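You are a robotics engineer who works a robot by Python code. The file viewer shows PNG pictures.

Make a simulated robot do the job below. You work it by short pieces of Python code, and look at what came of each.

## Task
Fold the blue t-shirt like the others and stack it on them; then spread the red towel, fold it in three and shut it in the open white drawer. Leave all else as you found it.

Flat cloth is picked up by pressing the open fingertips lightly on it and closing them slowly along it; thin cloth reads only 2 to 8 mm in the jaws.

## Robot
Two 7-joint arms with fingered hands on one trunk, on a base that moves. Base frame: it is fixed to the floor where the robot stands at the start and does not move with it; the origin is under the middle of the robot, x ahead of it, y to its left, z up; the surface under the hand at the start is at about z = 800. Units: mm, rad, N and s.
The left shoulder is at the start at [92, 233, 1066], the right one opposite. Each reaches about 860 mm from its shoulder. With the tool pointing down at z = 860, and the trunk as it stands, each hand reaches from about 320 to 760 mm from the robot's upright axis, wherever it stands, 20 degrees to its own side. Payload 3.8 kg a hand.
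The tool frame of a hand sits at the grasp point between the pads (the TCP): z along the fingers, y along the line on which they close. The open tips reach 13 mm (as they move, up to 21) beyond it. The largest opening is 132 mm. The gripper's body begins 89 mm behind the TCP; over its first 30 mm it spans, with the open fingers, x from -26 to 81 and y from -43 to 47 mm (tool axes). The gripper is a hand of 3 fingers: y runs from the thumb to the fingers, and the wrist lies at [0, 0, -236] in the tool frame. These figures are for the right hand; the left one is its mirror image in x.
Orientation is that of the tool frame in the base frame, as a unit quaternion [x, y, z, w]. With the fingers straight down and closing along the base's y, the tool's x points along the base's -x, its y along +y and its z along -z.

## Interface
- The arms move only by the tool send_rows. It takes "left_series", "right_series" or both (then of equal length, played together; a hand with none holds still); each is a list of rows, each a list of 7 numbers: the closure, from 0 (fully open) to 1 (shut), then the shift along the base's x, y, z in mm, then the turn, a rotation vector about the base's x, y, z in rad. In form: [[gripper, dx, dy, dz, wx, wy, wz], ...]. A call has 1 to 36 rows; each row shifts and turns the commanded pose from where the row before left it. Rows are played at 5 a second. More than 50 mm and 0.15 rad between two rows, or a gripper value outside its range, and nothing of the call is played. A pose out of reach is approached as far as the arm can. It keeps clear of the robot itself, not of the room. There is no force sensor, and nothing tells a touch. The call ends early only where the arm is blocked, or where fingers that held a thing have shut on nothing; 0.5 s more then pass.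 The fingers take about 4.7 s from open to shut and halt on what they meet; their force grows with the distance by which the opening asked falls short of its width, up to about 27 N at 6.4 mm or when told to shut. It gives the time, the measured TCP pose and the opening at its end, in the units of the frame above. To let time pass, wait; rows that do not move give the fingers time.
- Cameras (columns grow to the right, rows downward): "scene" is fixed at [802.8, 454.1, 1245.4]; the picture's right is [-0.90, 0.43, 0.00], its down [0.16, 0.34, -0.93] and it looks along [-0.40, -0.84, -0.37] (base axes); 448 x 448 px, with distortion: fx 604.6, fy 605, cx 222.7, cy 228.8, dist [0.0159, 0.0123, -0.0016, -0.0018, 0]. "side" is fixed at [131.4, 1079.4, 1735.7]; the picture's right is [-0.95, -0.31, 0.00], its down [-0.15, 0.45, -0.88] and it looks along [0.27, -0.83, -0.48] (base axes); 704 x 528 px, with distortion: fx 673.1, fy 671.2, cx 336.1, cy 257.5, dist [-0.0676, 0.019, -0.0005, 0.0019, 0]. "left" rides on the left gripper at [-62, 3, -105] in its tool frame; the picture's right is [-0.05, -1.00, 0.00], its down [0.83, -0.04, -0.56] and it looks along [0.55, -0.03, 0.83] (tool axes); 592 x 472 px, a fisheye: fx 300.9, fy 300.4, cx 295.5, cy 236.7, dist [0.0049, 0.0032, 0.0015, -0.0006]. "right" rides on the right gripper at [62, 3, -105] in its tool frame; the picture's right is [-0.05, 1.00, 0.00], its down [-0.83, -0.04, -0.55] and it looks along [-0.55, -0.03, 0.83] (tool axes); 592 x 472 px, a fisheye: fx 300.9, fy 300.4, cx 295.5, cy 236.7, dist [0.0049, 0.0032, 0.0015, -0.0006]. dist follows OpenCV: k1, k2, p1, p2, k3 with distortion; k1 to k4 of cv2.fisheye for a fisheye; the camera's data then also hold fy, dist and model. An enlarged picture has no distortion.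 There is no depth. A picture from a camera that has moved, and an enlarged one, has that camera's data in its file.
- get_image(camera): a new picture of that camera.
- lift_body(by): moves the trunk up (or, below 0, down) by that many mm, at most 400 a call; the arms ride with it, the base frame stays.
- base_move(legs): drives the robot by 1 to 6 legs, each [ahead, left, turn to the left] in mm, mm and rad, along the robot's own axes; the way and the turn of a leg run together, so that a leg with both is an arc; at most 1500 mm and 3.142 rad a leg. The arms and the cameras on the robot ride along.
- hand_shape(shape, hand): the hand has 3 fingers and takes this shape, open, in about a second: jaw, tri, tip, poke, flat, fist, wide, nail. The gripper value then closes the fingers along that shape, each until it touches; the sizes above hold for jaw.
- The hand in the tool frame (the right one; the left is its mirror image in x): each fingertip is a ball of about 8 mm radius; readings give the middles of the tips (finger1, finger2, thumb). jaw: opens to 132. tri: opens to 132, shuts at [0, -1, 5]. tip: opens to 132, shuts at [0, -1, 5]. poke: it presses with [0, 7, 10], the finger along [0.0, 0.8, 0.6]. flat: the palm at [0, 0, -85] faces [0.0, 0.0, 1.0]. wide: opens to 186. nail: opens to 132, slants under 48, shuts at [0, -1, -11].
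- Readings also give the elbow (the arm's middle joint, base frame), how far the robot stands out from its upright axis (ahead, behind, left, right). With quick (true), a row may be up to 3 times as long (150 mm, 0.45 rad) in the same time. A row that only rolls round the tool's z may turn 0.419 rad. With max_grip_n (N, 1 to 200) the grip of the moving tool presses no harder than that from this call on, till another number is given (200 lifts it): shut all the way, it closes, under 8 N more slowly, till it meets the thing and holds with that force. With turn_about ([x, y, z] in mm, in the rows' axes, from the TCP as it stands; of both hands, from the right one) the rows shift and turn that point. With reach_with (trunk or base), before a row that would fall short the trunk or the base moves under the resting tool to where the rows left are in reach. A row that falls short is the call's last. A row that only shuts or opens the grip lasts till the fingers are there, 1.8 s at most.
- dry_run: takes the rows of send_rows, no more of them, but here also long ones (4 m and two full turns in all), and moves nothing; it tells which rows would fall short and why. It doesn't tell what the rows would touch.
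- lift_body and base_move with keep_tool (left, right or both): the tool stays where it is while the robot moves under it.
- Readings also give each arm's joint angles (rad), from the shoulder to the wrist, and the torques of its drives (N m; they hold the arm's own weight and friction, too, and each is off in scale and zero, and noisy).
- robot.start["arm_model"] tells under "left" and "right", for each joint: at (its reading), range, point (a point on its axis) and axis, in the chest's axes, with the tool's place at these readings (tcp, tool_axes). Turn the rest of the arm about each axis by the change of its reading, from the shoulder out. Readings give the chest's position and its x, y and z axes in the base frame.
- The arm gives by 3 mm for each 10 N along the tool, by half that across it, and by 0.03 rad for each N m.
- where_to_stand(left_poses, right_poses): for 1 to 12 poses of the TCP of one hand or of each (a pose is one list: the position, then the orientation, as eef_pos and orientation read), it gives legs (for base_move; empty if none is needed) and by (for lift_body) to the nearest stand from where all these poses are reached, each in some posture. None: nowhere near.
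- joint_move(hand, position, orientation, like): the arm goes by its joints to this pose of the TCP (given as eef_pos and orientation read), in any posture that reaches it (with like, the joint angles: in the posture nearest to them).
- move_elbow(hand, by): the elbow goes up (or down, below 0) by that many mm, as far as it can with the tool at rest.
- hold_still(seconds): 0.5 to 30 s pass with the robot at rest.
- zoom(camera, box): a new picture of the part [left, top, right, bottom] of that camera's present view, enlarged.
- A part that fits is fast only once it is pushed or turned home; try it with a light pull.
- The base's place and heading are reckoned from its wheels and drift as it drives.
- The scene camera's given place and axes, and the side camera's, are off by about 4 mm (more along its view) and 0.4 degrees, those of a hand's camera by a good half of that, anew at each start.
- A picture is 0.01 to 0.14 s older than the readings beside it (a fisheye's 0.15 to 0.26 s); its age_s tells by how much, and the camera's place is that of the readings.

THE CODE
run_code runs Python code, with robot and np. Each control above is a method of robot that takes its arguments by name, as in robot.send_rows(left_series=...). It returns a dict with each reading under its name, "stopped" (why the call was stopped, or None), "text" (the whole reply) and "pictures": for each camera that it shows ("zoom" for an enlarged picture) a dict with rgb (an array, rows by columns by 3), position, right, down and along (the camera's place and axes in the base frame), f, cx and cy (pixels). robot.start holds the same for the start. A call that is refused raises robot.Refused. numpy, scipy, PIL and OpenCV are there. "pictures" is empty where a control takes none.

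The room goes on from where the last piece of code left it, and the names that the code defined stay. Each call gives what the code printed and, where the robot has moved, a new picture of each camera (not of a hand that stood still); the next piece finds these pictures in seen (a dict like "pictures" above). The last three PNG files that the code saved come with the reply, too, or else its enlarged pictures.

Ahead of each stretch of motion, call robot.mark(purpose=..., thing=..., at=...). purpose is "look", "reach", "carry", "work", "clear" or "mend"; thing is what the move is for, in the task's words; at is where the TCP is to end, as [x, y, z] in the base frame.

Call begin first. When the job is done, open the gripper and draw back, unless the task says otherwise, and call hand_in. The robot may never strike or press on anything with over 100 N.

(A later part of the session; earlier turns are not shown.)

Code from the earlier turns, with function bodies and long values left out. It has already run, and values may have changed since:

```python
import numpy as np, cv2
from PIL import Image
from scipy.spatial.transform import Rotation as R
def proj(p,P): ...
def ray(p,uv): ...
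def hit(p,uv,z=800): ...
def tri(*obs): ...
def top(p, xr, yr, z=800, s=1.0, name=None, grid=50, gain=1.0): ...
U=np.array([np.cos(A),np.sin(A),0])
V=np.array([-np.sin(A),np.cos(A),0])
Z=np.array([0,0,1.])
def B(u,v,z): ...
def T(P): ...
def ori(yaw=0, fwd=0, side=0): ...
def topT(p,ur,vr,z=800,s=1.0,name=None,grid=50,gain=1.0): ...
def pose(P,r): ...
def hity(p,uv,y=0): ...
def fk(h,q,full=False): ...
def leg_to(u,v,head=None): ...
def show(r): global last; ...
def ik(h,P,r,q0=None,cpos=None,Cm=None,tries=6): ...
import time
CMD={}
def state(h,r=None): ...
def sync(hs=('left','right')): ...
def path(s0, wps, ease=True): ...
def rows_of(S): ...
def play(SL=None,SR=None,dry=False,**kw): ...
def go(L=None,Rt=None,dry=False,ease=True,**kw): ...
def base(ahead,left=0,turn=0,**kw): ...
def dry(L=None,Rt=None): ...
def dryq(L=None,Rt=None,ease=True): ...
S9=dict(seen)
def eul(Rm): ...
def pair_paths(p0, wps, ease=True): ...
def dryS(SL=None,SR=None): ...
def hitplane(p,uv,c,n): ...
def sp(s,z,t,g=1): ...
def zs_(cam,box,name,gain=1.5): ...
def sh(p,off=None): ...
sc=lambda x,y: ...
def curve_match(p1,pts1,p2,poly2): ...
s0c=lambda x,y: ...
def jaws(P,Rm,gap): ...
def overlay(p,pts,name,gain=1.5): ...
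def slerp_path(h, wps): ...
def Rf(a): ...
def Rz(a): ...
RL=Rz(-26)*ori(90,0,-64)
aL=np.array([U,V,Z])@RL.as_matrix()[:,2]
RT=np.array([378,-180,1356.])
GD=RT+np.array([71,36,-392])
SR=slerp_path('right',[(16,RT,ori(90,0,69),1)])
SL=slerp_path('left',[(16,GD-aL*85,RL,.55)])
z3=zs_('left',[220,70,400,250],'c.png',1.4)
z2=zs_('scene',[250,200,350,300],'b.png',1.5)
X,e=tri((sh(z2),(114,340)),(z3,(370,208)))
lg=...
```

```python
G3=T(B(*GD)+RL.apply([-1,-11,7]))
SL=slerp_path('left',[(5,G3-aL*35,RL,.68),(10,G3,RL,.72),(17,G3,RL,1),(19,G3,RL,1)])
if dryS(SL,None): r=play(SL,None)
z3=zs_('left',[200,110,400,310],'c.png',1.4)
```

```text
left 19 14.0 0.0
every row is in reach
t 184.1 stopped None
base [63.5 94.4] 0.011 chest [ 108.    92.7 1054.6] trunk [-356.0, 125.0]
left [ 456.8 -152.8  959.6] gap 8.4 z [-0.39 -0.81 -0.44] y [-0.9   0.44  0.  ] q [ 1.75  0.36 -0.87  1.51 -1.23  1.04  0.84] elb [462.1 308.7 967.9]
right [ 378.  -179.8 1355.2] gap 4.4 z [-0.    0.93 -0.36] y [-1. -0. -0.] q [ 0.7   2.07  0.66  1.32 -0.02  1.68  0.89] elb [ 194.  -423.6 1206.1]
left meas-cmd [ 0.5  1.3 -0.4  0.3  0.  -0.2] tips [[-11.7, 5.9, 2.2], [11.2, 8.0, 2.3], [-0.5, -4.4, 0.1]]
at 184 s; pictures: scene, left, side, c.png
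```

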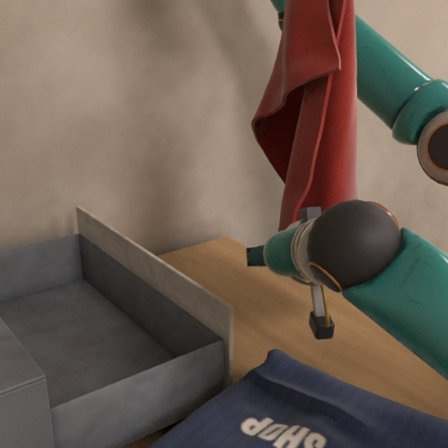

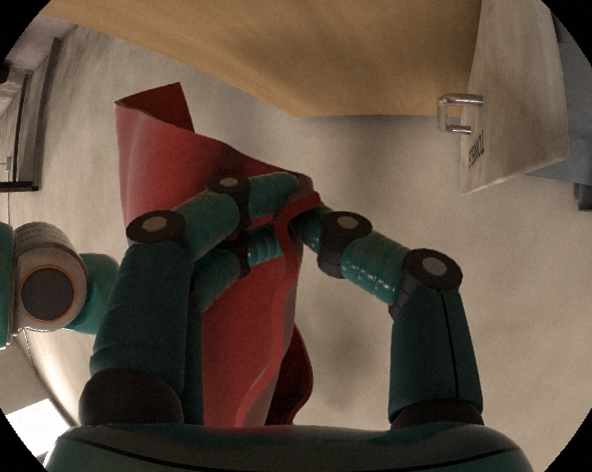

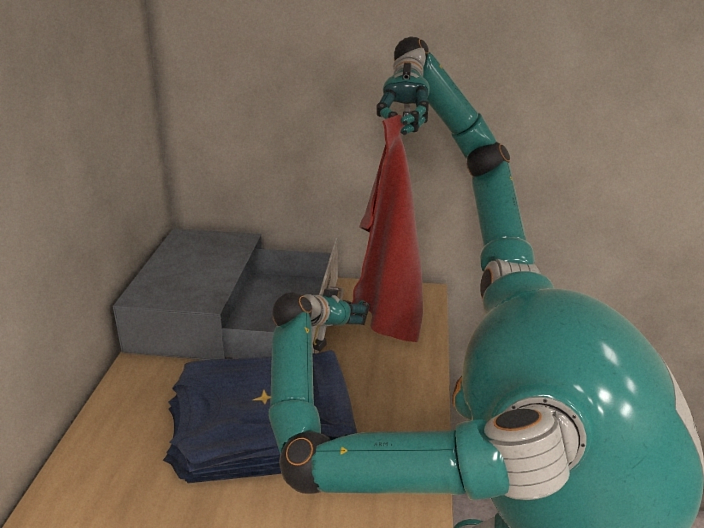

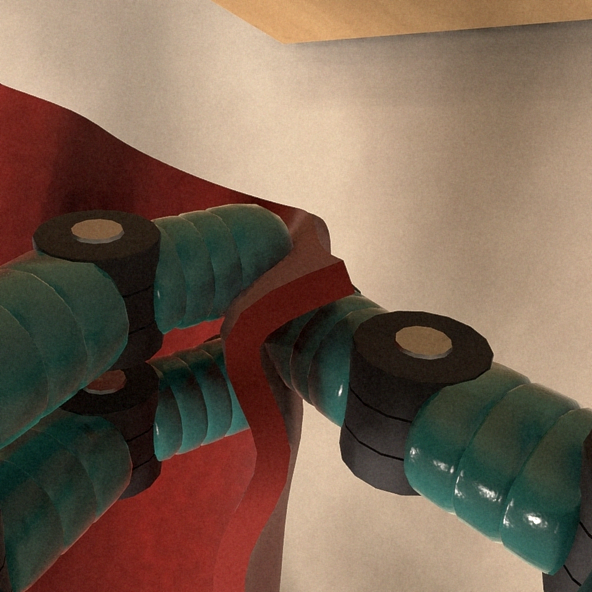

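```python
def make(zf,fwL,sdL):
    SR=slerp_path('right',[(11,[378,-190,1290],ori(90,6,62),1),(24,[385,-200,zf],ori(90,15,50),1)])
    SL=slerp_path('left',[(11,[420,55,1010],Rz(-10)*ori(90,10,-50),1),(24,[385,192,zf],ori(90,fwL,sdL),1)])
    print('dist',np.linalg.norm(SR[:,:3]-SL[:,:3],axis=1).round(0)[::2]);return SL,SR
for a in ((1170,25,-30),(1160,35,-35)):
    S_=make(*a)
    if dryS(*S_): break
robot.mark(purpose='work',thing='red towel',at=list(B(385,192,a[0])))
r=play(*S_)
```

```text
dist [404. 395. 384. 377. 375. 375. 372. 365. 360. 362. 370. 382. 392.]
left 24 24.2 0.054
right 24 11.6 0.025
every row is in reach
t 191.1 stopped None
base [63.5 94.4] 0.011 chest [ 108.    92.7 1054.6] trunk [-356.0, 125.0]
left [ 385.4  192.8 1170. ] gap 6.8 z [ 0.42 -0.45 -0.79] y [-0.91 -0.22 -0.36] q [ 2.33  1.36 -0.53  2.26 -1.03  1.64  1.83] elb [ 344.8  548.3 1201.2]
right [ 384.9 -199.7 1170.3] gap 4.4 z [ 0.26  0.74 -0.62] y [-0.97  0.2  -0.17] q [ 0.77  1.52  0.94  1.94 -0.73  1.78  1.22] elb [ 231.  -459.9 1046.1]
left meas-cmd [ 0.4  0.8  0.   0.4 -0.2  0.2] tips [[-11.9, 6.2, 2.7], [11.2, 8.0, 2.3], [0.3, -4.8, 0.7]]
right meas-cmd [-0.1  0.3  0.3 -0.  -0.  -0.1] tips [[12.5, 7.1, 3.9], [-11.3, 7.1, 4.5], [-0.2, -5.6, 0.8]]
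at 191 s; pictures: scene, right, left, side
```

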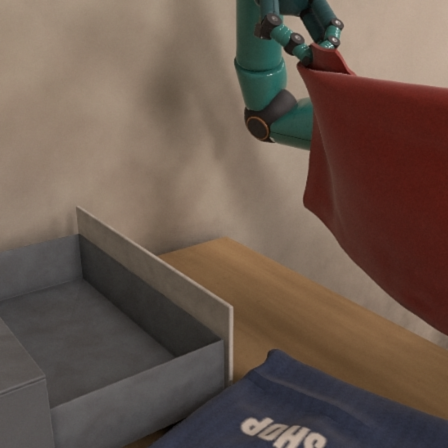

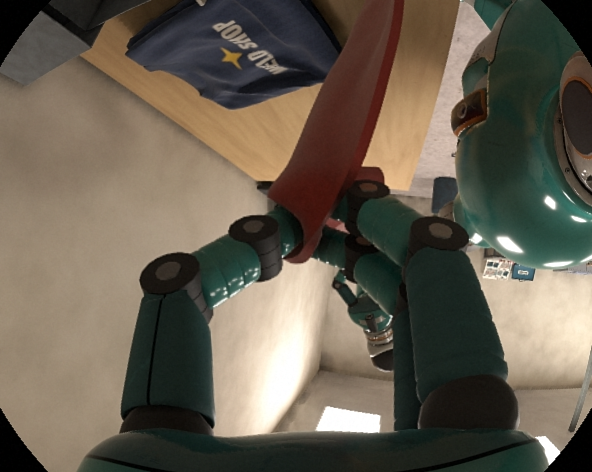

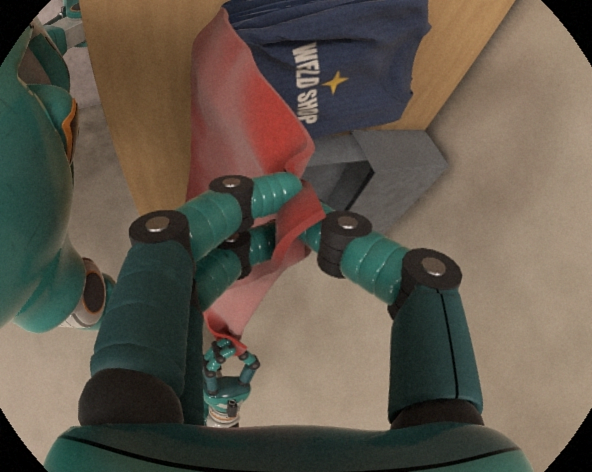

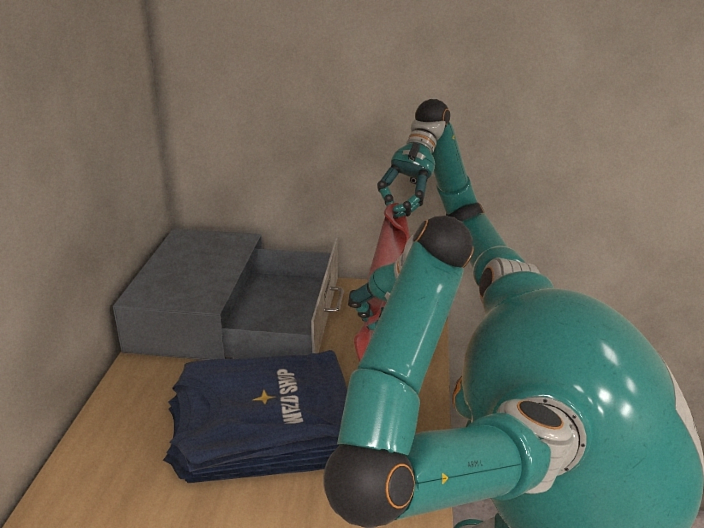

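```python
z2=zs_('scene',[260,10,448,250],'a.png',1.7)
z3=zs_('left',[170,270,290,390],'b.png',1.3)
z4=zs_('right',[220,120,420,300],'c.png',1.7)
```

```text
at 192 s; pictures: a.png, b.png, c.png
```

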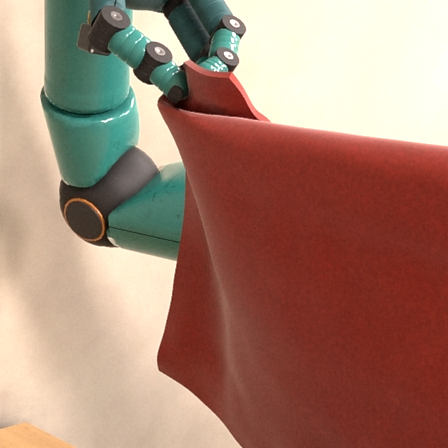

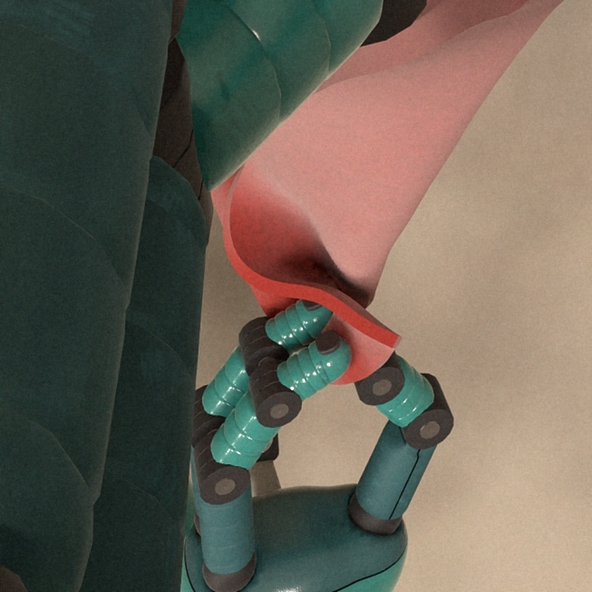

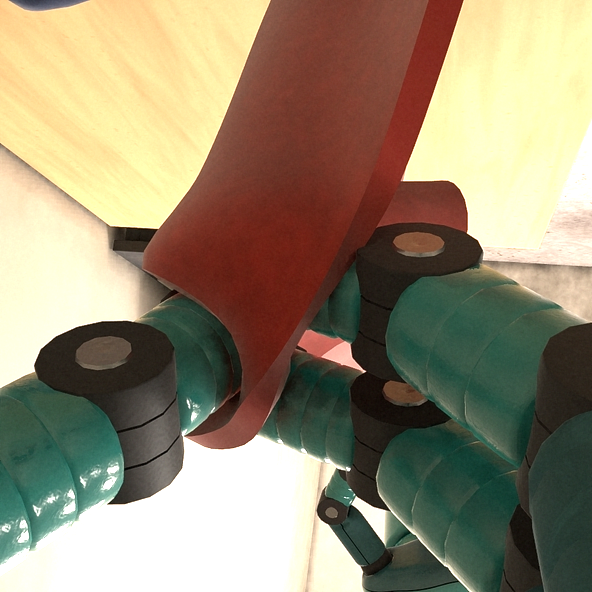

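```python
print(CMD)
print('B',T(hitplane(sh(z2),(158,370),B(385,0,0),U)))
robot.mark(purpose='carry',thing='red towel',at=list(B(355,800,1170)))
r=show(robot.base_move(legs=[leg_to(35,600)])); sync()
```

```text
{'left': array([ 3.85e+02,  1.92e+02,  1.17e+03,  9.00e+01,  2.50e+01, -3.00e+01,
        1.00e+00]), 'right': array([ 3.85e+02, -2.00e+02,  1.17e+03,  9.00e+01,  1.50e+01,  5.00e+01,
        1.00e+00])}
B [ 385.  -210.2  986.7]
t 197.3 stopped None
base [ 36.7 608.2] -0.015 chest [  82.8  610.2 1054.5] trunk [-355.0, 126.0]
left [ 362.1  704.3 1170. ] gap 6.8 z [ 0.41 -0.46 -0.79] y [-0.91 -0.19 -0.36] q [ 2.33  1.36 -0.53  2.26 -1.03  1.64  1.83] elb [ 330.  1060.5 1201.1]
right [ 353.   311.4 1170.3] gap 4.4 z [ 0.27  0.73 -0.62] y [-0.96  0.22 -0.17] q [ 0.77  1.52  0.94  1.94 -0.73  1.78  1.22] elb [ 194.5   55.4 1045.2]
at 197 s; pictures: scene, right, left, side
```

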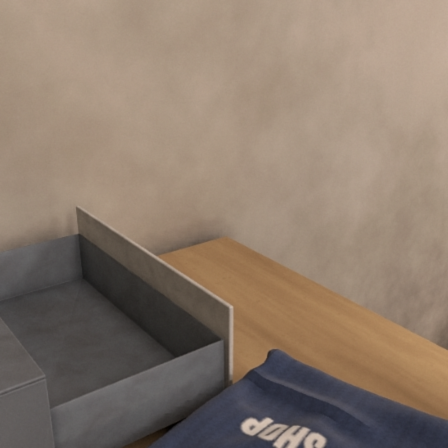

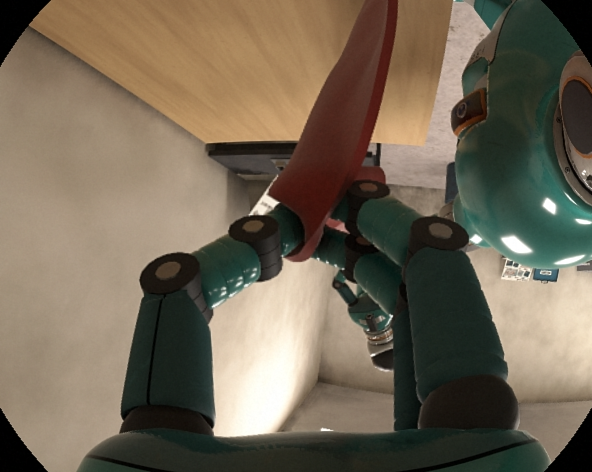

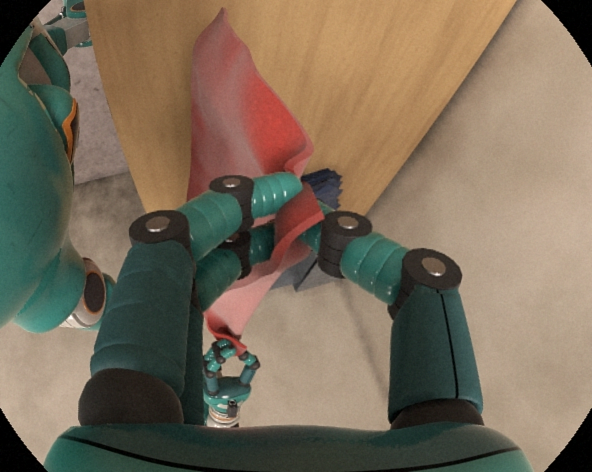

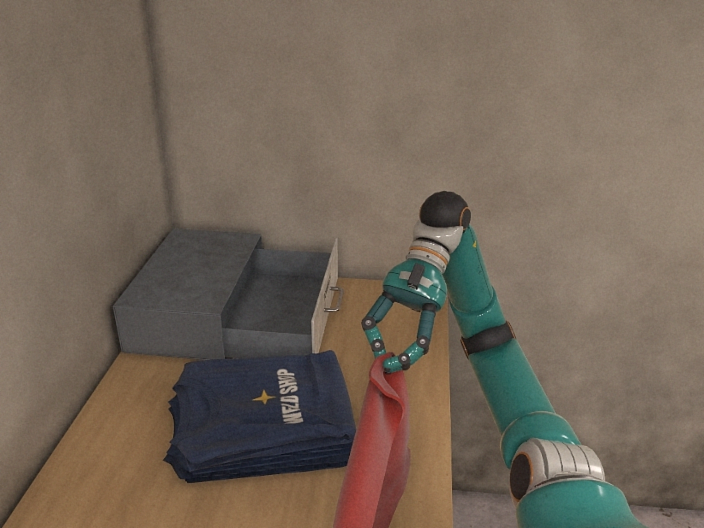

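```python
Lw=[(13,[715,806,1085,90,38,-20,1]),(18,[722,806,1030,90,38,-18,1]),(25,[610,806,945,90,33,-15,1]),(35,[455,806,845,90,22,-12,1])]
Rw=[(13,[715,408,1075,90,35,40,1]),(18,[730,408,1015,90,35,38,1]),(25,[622,408,935,90,30,34,1]),(35,[472,408,843,90,20,28,1])]
robot.mark(purpose='work',thing='red towel',at=list(B(455,806,845)))
if dryq(Lw,Rw): r=go(Lw,Rw)
```

```text
left hand would fall short: row 34 (row 34: joint 4 at its end (1 is at the shoulder); short by 8.0 mm and 0.017 rad; another posture of the arm reaches the last pose; with reach_with the robot looks for a place from which the rows are in reach)
at 198 s; pictures: scene, side
```

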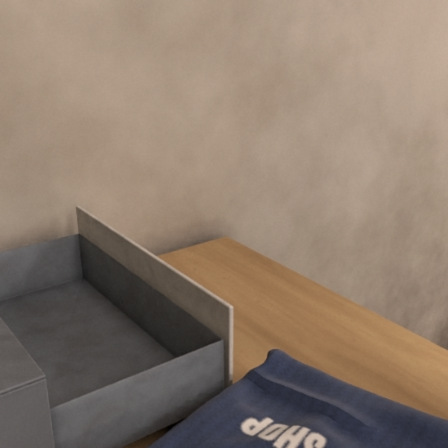

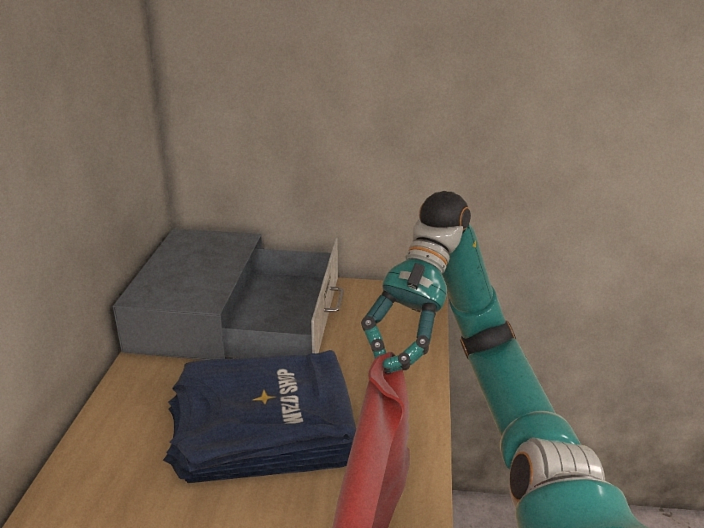

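```python
Lw=[(13,[728,806,1085,90,38,-20,1]),(18,[736,806,1030,90,38,-20,1]),(25,[626,806,945,90,33,-20,1]),(35,[474,806,845,90,20,-20,1])]
Rw=[(13,[728,408,1075,90,35,40,1]),(18,[744,408,1015,90,35,38,1]),(25,[638,408,935,90,30,34,1]),(35,[490,408,843,90,20,28,1])]
robot.mark(purpose='work',thing='red towel',at=list(B(474,806,845)))
if dryq(Lw,Rw): r=go(Lw,Rw)
```

```text
every row is in reach
t 205.1 stopped None
base [ 36.7 608.2] -0.015 chest [  82.6  609.9 1055.4] trunk [-355.0, 126.0]
left [473.6 805.8 845.3] gap 6.4 z [ 0.34 -0.32 -0.88] y [-0.94 -0.12 -0.32] q [ 1.34  1.67 -0.84  2.45 -1.75  1.01  1.32] elb [ 253.1 1143.9 1087.9]
right [490.2 407.8 843.5] gap 4.4 z [ 0.34  0.44 -0.83] y [-0.94  0.16 -0.3 ] q [-0.18  2.28  0.42  2.25 -1.32  0.34  1.01] elb [ 238.1  126.7 1210.1]
left meas-cmd [-0.4 -0.2  0.3  0.2 -0.   0.1] tips [[-11.9, 6.2, 2.7], [11.8, 7.0, 3.8], [0.3, -4.8, 0.7]]
right meas-cmd [ 0.2 -0.2  0.5  0.1  0.1  0.2] tips [[12.5, 7.1, 3.9], [-12.3, 7.1, 3.3], [-0.2, -5.6, 0.8]]
at 205 s; pictures: scene, right, left, side
```

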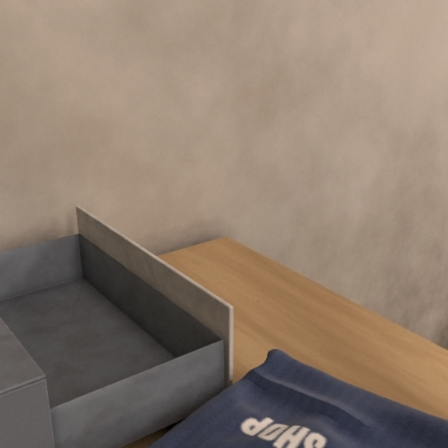

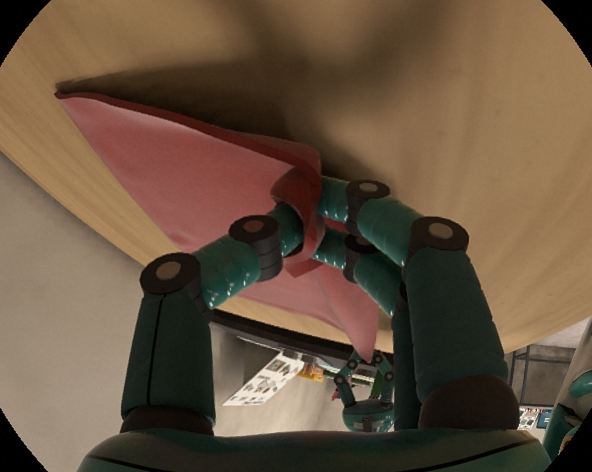

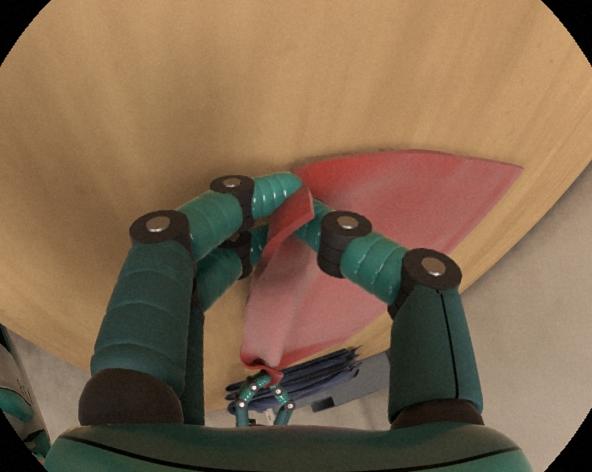

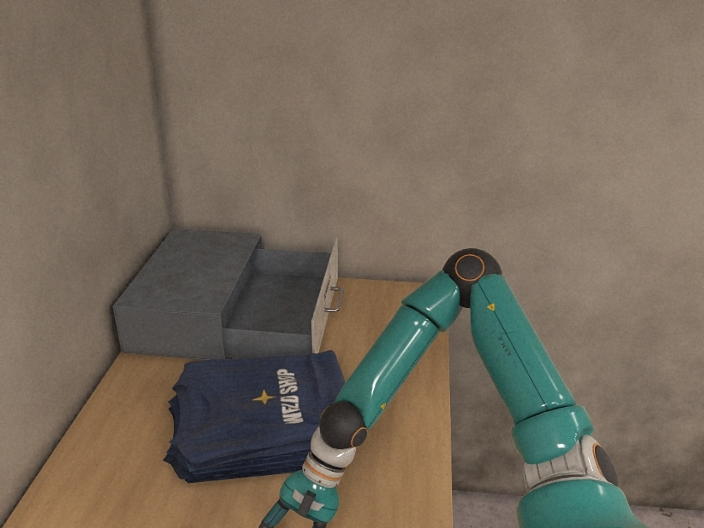

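```python
z3=zs_('left',[215,320,315,420],'a.png',1.3)
z4=zs_('right',[220,110,420,310],'b.png',1.6)
topT(seen['left'],(380,800),(330,900),z=806,s=1.6,name='c.png',gain=1.3)
```

```text
at 205 s; pictures: a.png, b.png, c.png
```

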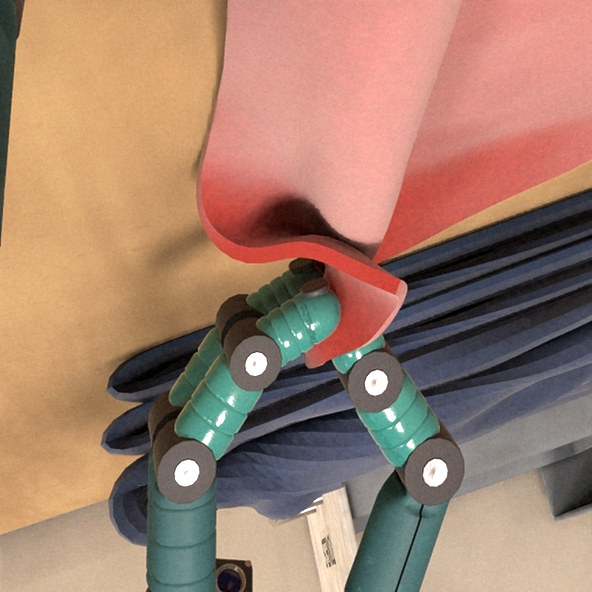

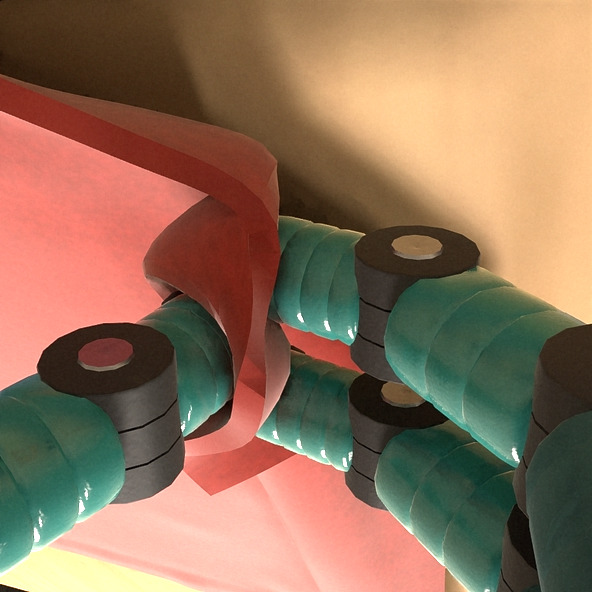

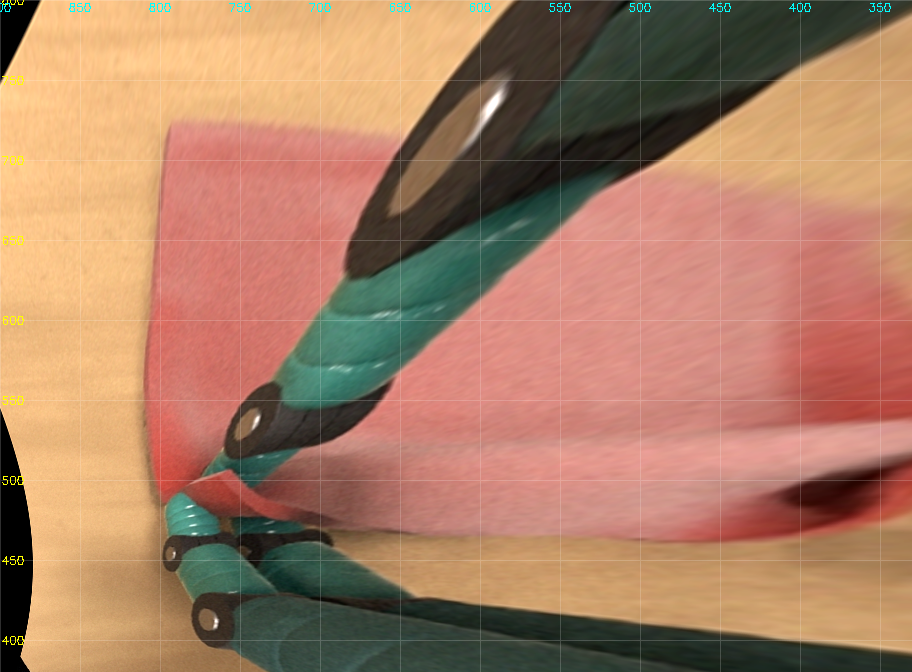

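```python
Lw=[(3,[468,808,832,90,16,-18,1]),(8,[456,810,836,90,8,-14,.74]),(12,[432,826,846,90,0,-10,.62]),(22,[455,815,1000,90,5,-5,.6])]
Rw=[(3,[482,406,832,90,18,26,1]),(8,[468,404,836,90,10,20,.74]),(12,[436,385,842,90,2,14,.62]),(22,[455,385,1000,90,5,5,.6])]
robot.mark(purpose='clear',thing='red towel',at=list(B(455,815,1000)))
if dryq(Lw,Rw): r=go(Lw,Rw)
```

```text
every row is in reach
t 210.8 stopped None
base [ 36.7 608.2] -0.015 chest [  83.   610.1 1054.3] trunk [-355.0, 126.0]
left [455.1 814.4 999.9] gap 50.4 z [ 0.09 -0.09 -0.99] y [-1.   -0.   -0.09] q [ 1.9   1.44 -0.76  2.14 -1.19  1.8   1.26] elb [ 330.1 1093.1 1123. ]
right [ 456.3  385.8 1000.2] gap 51.2 z [ 0.09  0.09 -0.99] y [-1.    0.01 -0.09] q [ 0.16  2.42  0.65  2.   -0.82  1.26  0.82] elb [ 214.7  165.6 1269. ]
left meas-cmd [ 0.1 -0.6 -0.1 -0.2 -0.1 -0.2] tips [[-12.0, 34.7, 6.4], [12.1, 33.9, 5.6], [-0.1, -34.9, 3.8]]
right meas-cmd [ 1.3  0.8  0.2 -0.   0.1 -0. ] tips [[11.8, 34.1, 4.9], [-11.8, 34.1, 4.3], [-0.4, -35.0, 3.9]]
at 211 s; pictures: scene, right, left, side
```

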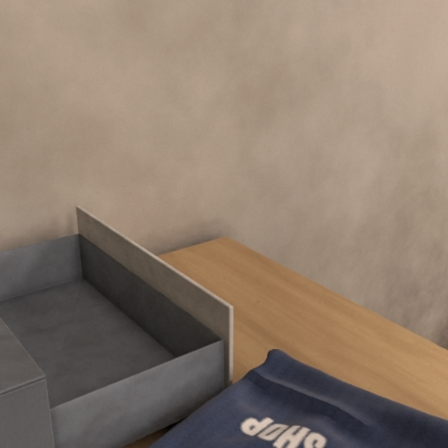

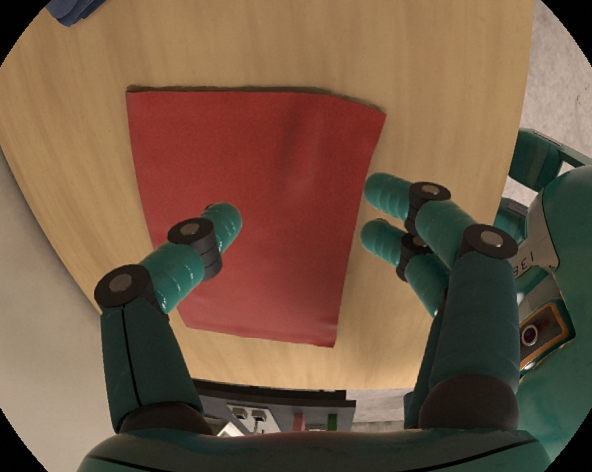

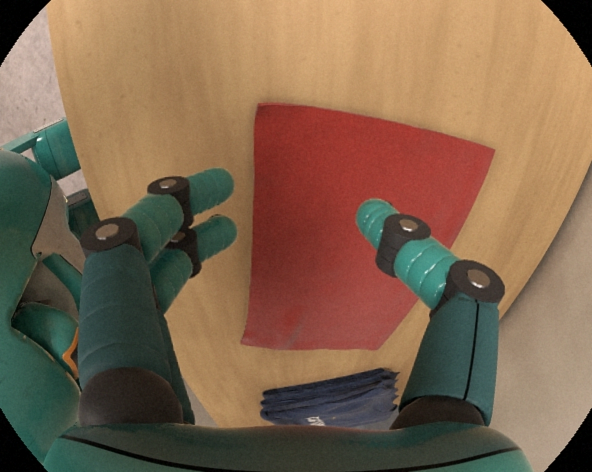

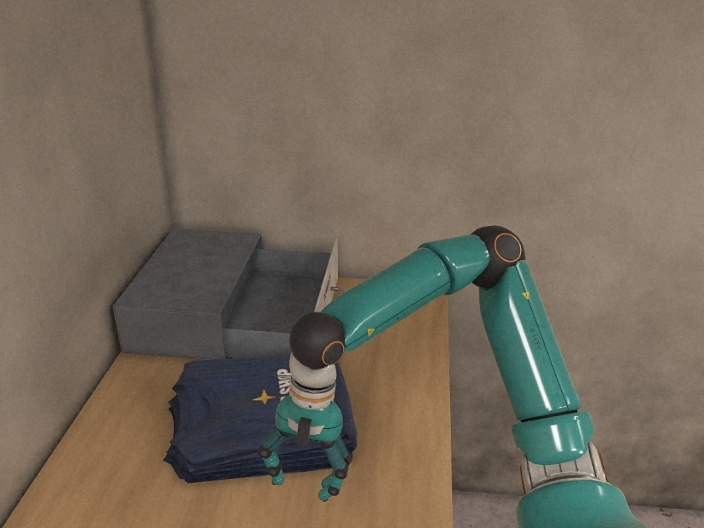

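```python
S19=dict(seen)
topT(S19['left'],(350,800),(300,900),z=806,s=1.6,name='a.png',gain=1.2)
topT(S19['right'],(350,800),(300,900),z=802,s=1.6,name='b.png',gain=1.2)
for nm,l,rr in (('near left',(258,103),(333,347)),('far left',(495,150),(187,327)),('near right',(241,344),(386,114)),('far right',(378,349),(126,92))):
    X,e=tri((S19['left'],l),(S19['right'],rr));print(nm,T(X),e,T(hit(S19['left'],l,806)),T(hit(S19['right'],rr,802)))
zdw=zs_('side',[200,225,360,375],'c.png',1.6)
```

```text
near left [430.5 814.8 806.6] [3.5 3.5] [434.  814.7 806. ] [426.7 822.8 802. ]
far left [718.5 788.5 803.6] [6.6 6.6] [725.3 788.  806. ] [711.  783.6 802. ]
near right [388.2 393.8 807.6] [4.2 4.2] [392.2 392.4 806. ] [382.7 395.5 802. ]
far right [664.1 348.1 805.6] [5.8 5.8] [671.1 342.5 806. ] [659.6 348.  802. ]
at 211 s; pictures: a.png, b.png, c.png
```

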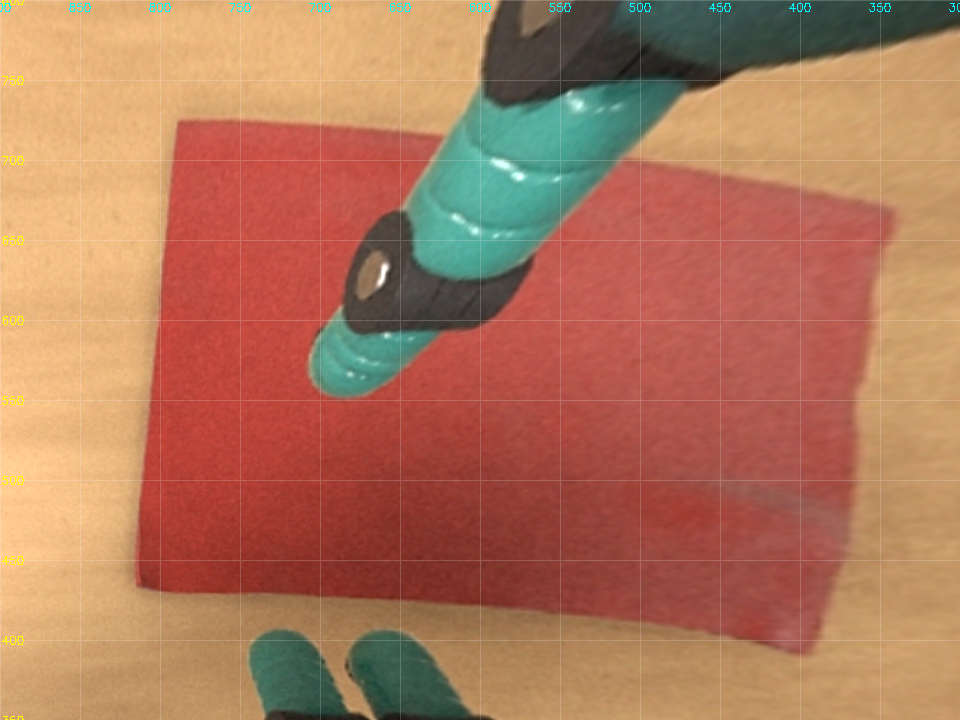

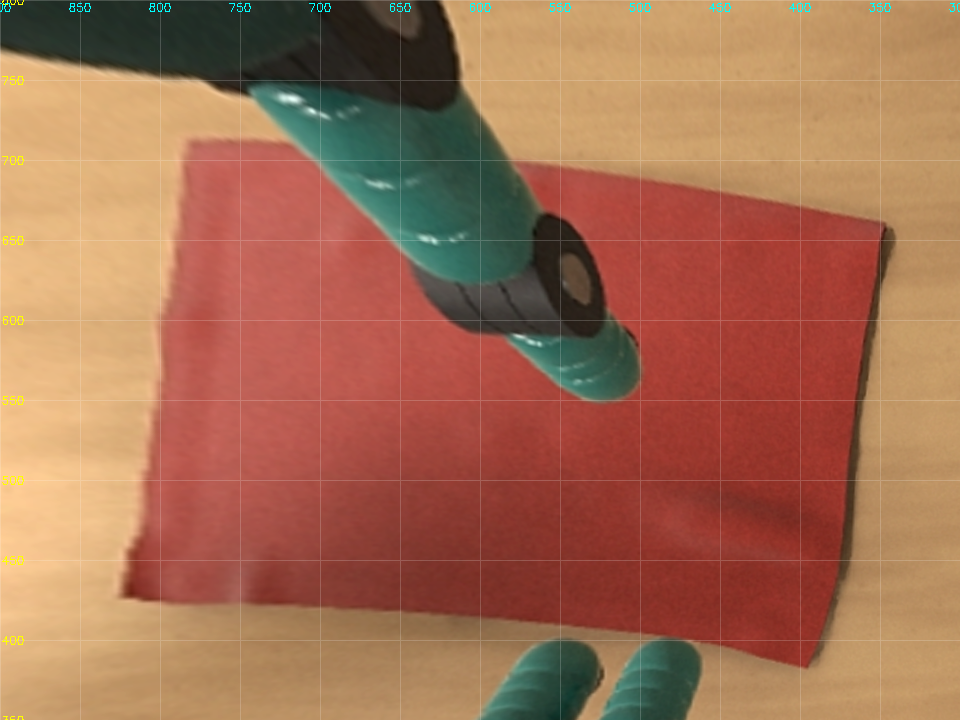

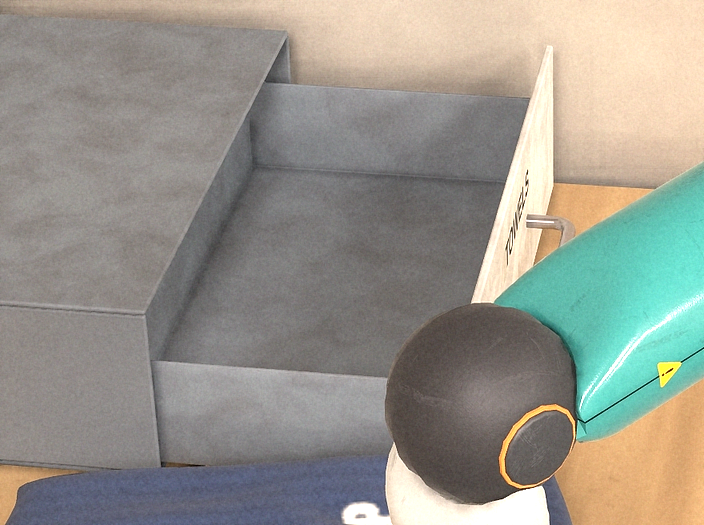

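```python
im=Image.fromarray(S9['side']['rgb']).crop((200,220,360,380)).resize((960,960),Image.BICUBIC);Image.fromarray(np.clip(np.array(im)*1.5,0,255).astype(np.uint8)).save('a.png')
zsc=zs_('scene',[0,190,260,448],'b.png',1.5)
```

```text
at 211 s; pictures: a.png, b.png
```

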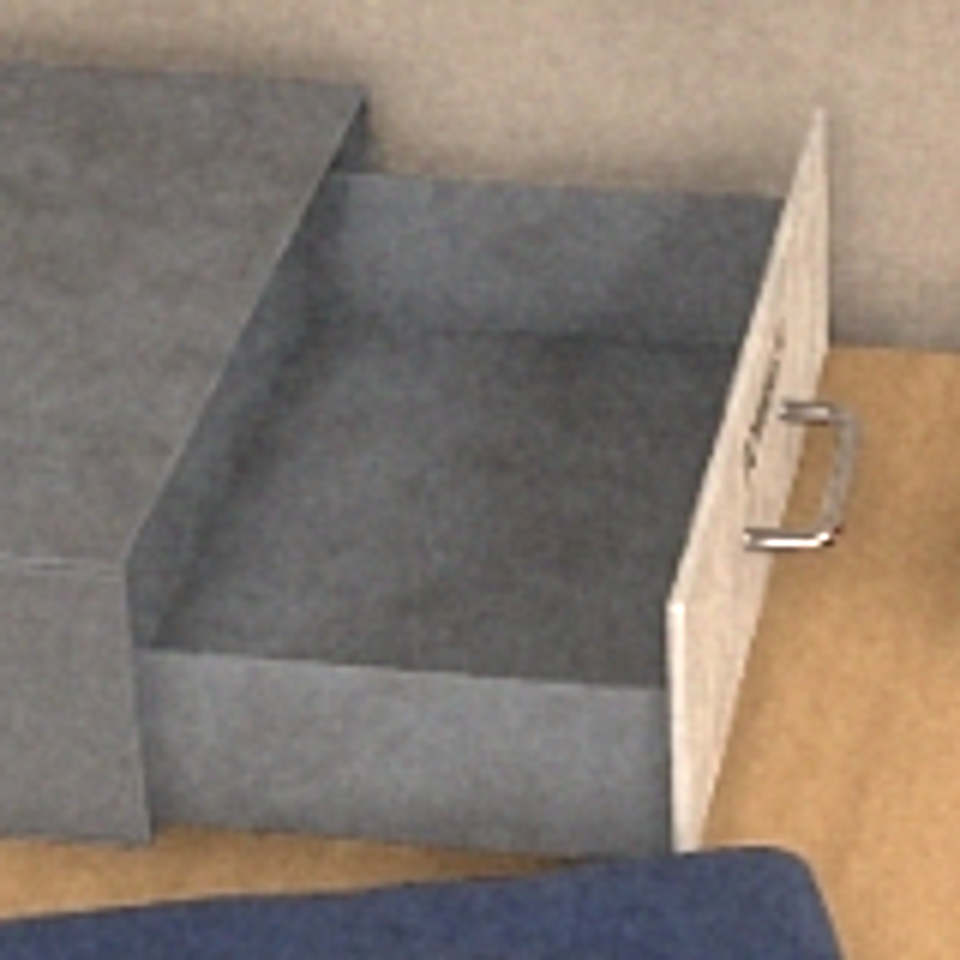

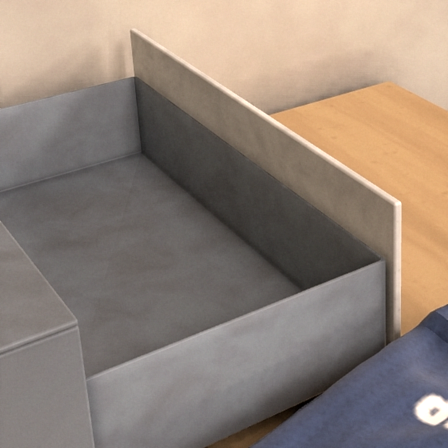

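```python
sdc=lambda x,y:(200+x/6-.5,220+y/6-.5); sd9=S9['side']
for nm,a,b in (('panel top left',(676,604),(398,204)),('panel top right',(821,110),(133,29)),('cabinet top front left',(127,568),(77,324)),('left wall top at panel',(668,688),(384,262))):
    X,e=tri((sd9,sdc(*a)),(zsc,b));print(nm,T(X),e)
def hitu(p,uv,u): return T(hitplane(p,uv,B(u,0,0),U))
def hitv(p,uv,v): return T(hitplane(p,uv,B(0,v,0),V))
print('right wall top',hitu(zsc,(135,77),542),'floor corner',hitu(zsc,(141,153),542))
print('back floor line',[T(hit(sd9,sdc(*uv),808)) for uv in ((345,325),(165,630))],'cab right top',T(hit(sd9,sdc(365,88),930)))
print('right floor line',[T(hit(sd9,sdc(*uv),808)) for uv in ((345,325),(735,345))])
print('handle',[hitu(sd9,sdc(*uv),533) for uv in ((745,540),(782,410))],hitv(sd9,sdc(835,540),-295))
```

```text
panel top left [ 537.  -147.   930.2] [0.4 0.4]
panel top right [ 537.8 -542.7  928.7] [0.5 0.5]
cabinet top front left [ 739.3 -145.4  928.8] [0.7 0.7]
left wall top at panel [ 542.1 -154.7  887.4] [0.1 0.1]
right wall top [ 542.  -537.8  884.5] floor corner [ 542.  -541.   806.6]
back floor line [array([ 758.3, -533. ,  808. ]), array([ 772.3, -278.5,  808. ])] cab right top [ 742.8 -536.   930. ]
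right floor line [array([ 758.3, -533. ,  808. ]), array([ 577. , -538.9,  808. ])]
handle [array([ 533. , -281.5,  870.9]), array([ 533. , -384.4,  869.2])] [ 499.1 -295.   865.2]
at 211 s; pictures: none, as the robot has not moved
```

```python
Lw=[(16,[686,758,875,-6,0,0,.665])]
Rw=[(6,[440,520,975,50,3,3,.63]),(16,[463,779,872,-6,0,0,.665])]
ext=lambda w,l:w+l
ok=dryq(Lw+[(20,[686,758,817,-6,0,0,.7]),(27,[672,660,905,-6,0,8,1]),(35,[660,545,832,-6,0,18,1])],Rw+[(20,[463,779,813,-6,0,0,.7]),(27,[450,683,900,-6,0,8,1]),(35,[437,569,828,-6,0,18,1])])
```

```text
left hand would fall short: row 33, 34, 35 (row 33: the arm is stretched; short by 19.0 mm and 0.017 rad; no clear posture reaches the last pose from here; it does with the base 100.0 mm ahead and 0.0 to the left; it does with the tool turned by [0.035, -0.489, -0.157] rad about the base axes; with reach_with the robot looks for a place from which the rows are in reach)
right hand would fall short: row 6, 7, 8, 9, 10, 11, 12, 13, 14, 15, 16 (row 6: joint 2 at its end (1 is at the shoulder); short by 28.0 mm and 0.122 rad; another posture of the arm reaches the last pose; with reach_with the ro
at 211 s; pictures: scene, side
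```

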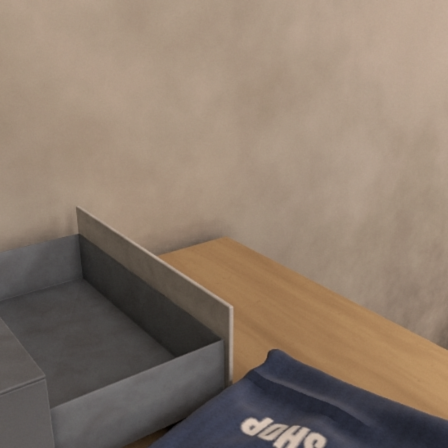

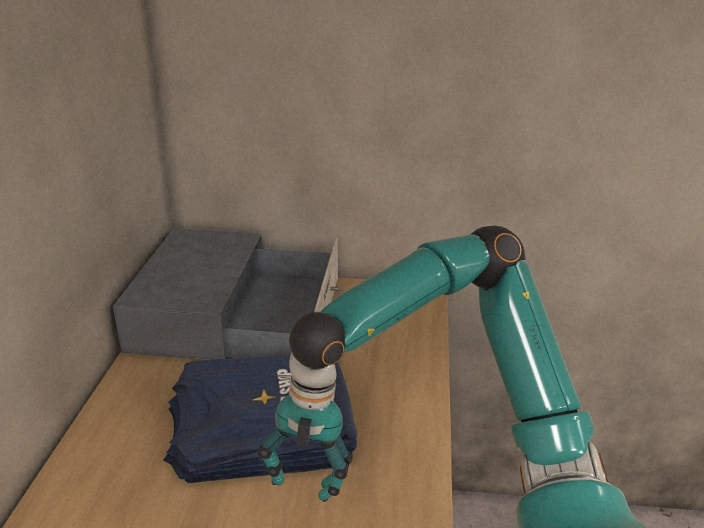

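```python
du,dv=-18,101   # present frame minus planned stand
def o(w): return [(t,[x[0]+du,x[1]+dv]+list(x[2:])) for t,x in w]
Lw=[(16,[686,758,875,-6,0,0,.665]),(19,[686,758,817,-6,0,0,.7]),(24,[660,545,832,-6,0,15,1]),(30,[632,382,817,-6,0,0,1]),(36,[660,625,840,-6,0,-15,1])]
print('left');dryq(o(Lw),None)
for yw in (-6,174):
  for name,via in (('a',[480,450,930,(90+yw)/2,25,15,.63]),('b',[520,480,900,(90+yw)/2,30,0,.63]),('c',[450,430,880,(90+yw)/2,10,30,.63])):
    print(yw,name,end=' ');dryq(o([(16,[686,758,875,-6,0,0,.665])]),o([(7,via),(18,[463,779,872,yw,0,0,.665]),(21,[463,779,813,yw,0,0,.7]),(26,[437,569,828,yw,0,15,1]),(31,[420,418,813,yw,0,0,1]),(36,[445,650,840,yw,0,-15,1])]))
```

```text
left
every row is in reach
-6 a right hand would fall short: row 7, 8, 9, 10, 11, 12, 13, 14, 15, 16, 17, 18, 19, 20, 21, 22, 23, 24, 25, 26, 27, 28, 29, 30, 31, 32, 33, 34, 35, 36 (row 7: joint 2 at its end (1 is at the shoulder); short by 7.0 mm and 0.017 rad; the last pose is in reach with the trunk moved by 100.0 mm; with reach_with the robot looks for a place from which the rows are in reach)
-6 b right hand would fall short: row 5, 6, 7, 8, 9, 10, 11, 12, 13, 14, 15, 16, 17, 18, 19, 20, 21, 22, 23, 24, 25, 26, 27, 28, 29, 30, 31, 32, 33, 34, 35, 36 (row 5: joint 2 at its end (1 is at the shoulder); short by 31.0 mm and 0.122 rad; the last pose is in reach with the trunk moved by 100.0 mm; with reach_with the robot looks for a place from which the rows are in reach)
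-6 c right hand would fall short: row 9, 10, 11, 12, 13, 14, 15, 16, 17, 18, 19, 20, 21, 22, 23, 24, 25, 26, 27, 28, 29, 30, 31, 32, 33, 34, 35, 36 (row 9: joint 2 at its end (1 is at the shoulder); short by 12.0 mm and 0.035 rad; the last pose is in reach with the trunk moved by 100.0 mm; with reach_with the robot looks for a place from which the rows are in reach)
174 a right hand would fall short: row 7, 8, 9, 10, 11, 12, 13, 14, 15, 16, 17, 18, 19, 20, 21, 22, 23, 24, 25, 26, 27, 28, 29, 30, 31, 32, 33, 34, 35, 36 (row 7: joint 2 at its end (1 is at the shoulder); short by 7.0 mm and 0.017 rad; the last pose is in reach with the trunk moved by 100.0 mm; with reach_with the robot looks for a place from which the rows are in reach)
174 b right hand would fall short: row 5, 6, 7, 8, 9, 10, 11, 12, 13, 14, 15, 16, 17, 18, 19, 20, 21, 22, 23, 24, 25, 26, 27, 28, 29, 30, 31, 32, 33, 34, 35, 36 (row 5: joint 2 at its end (1 is at the shoulder); short by 32.0 mm and 0.122 rad; the last pose is in reach with the trunk moved by 100.0 mm; with reach_with the robot looks for a place from which the rows are in reach)
174 c right hand would fall short: row 9, 10, 11, 12, 13, 14, 15, 16, 17, 18, 19, 20, 21, 22, 23, 24, 25, 26, 27, 28, 29, 30, 31, 32, 33, 34, 35, 36 (row 9: joint 2 at its end (1 is at the shoulder); short by 12.0 mm and 0.035 rad; the last pose is in reach with the trunk moved by 100.0 mm; with reach_with the robot looks for a place from which the rows are in reach)
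at 211 s; pictures: scene, side
```

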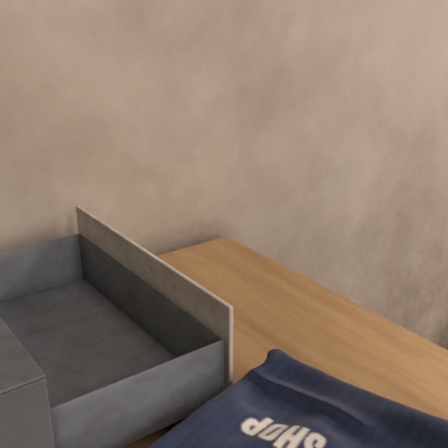

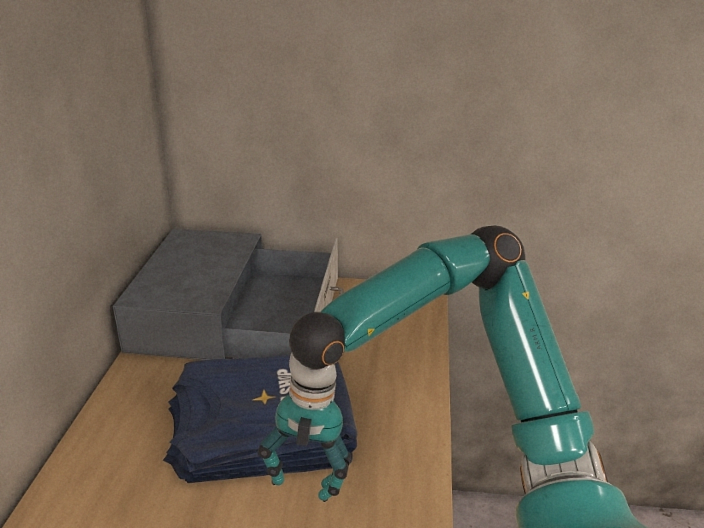

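```python
robot.mark(purpose='reach',thing='red towel',at=list(B(686,758,817)))
r=show(robot.base_move(legs=[leg_to(56,512)])); sync()
Lw=[(15,[686,758,880,-6,0,0,.665])]
if dryq(Lw,None): r=go(Lw,None)
Pt=B(463,775,890); Rt_=ori(174,0,0)
e,q=ik('right',Pt,Rt_,q0=np.array([2.45,0.1,-1.55,0.9,-1.1,1.5,-0.3]),tries=1);print(e,q.round(2))
```

```text
t 212.7 stopped None
base [ 60.6 515.6] 0.001 chest [ 102.9  515.8 1054.3] trunk [-355.0, 126.0]
left [471.8 726.1 999.8] gap 50.4 z [ 0.09 -0.09 -0.99] y [-1.   -0.02 -0.08] q [ 1.9   1.44 -0.76  2.14 -1.19  1.8   1.26] elb [ 341.8 1002.6 1123. ]
right [479.7 297.2 999.5] gap 51.2 z [ 0.09  0.09 -0.99] y [-1.   -0.01 -0.09] q [ 0.16  2.42  0.65  2.   -0.82  1.26  0.81] elb [ 241.2   73.2 1269.1]
every row is in reach
t 216.1 stopped None
base [ 60.7 515.4] 0.001 chest [ 102.9  515.7 1054.1] trunk [-355.0, 126.0]
left [686.2 758.4 880. ] gap 43.2 z [-0. -0. -1.] y [ 0.11  0.99 -0.  ] q [ 1.86  1.01 -1.03  1.23 -1.63  1.76 -1.04] elb [ 432.9  907.2 1063.1]
right [479.6 297.2 999.7] gap 51.2 z [ 0.09  0.09 -0.99] y [-1.   -0.01 -0.09] q [ 0.16  2.42  0.65  2.   -0.82  1.26  0.82] elb [ 242.3   73.1 1268.9]
left meas-cmd [ 0.2  0.4  0.  -0.  -0.1 -0.1] tips [[-11.4, 30.7, 5.4], [11.9, 31.2, 6.0], [0.2, -30.8, 4.9]]
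0.00016188739524009802 [ 2.5  -0.05 -1.57  0.88 -1.1   1.46 -0.06]
at 216 s; pictures: scene, right, left, side
```

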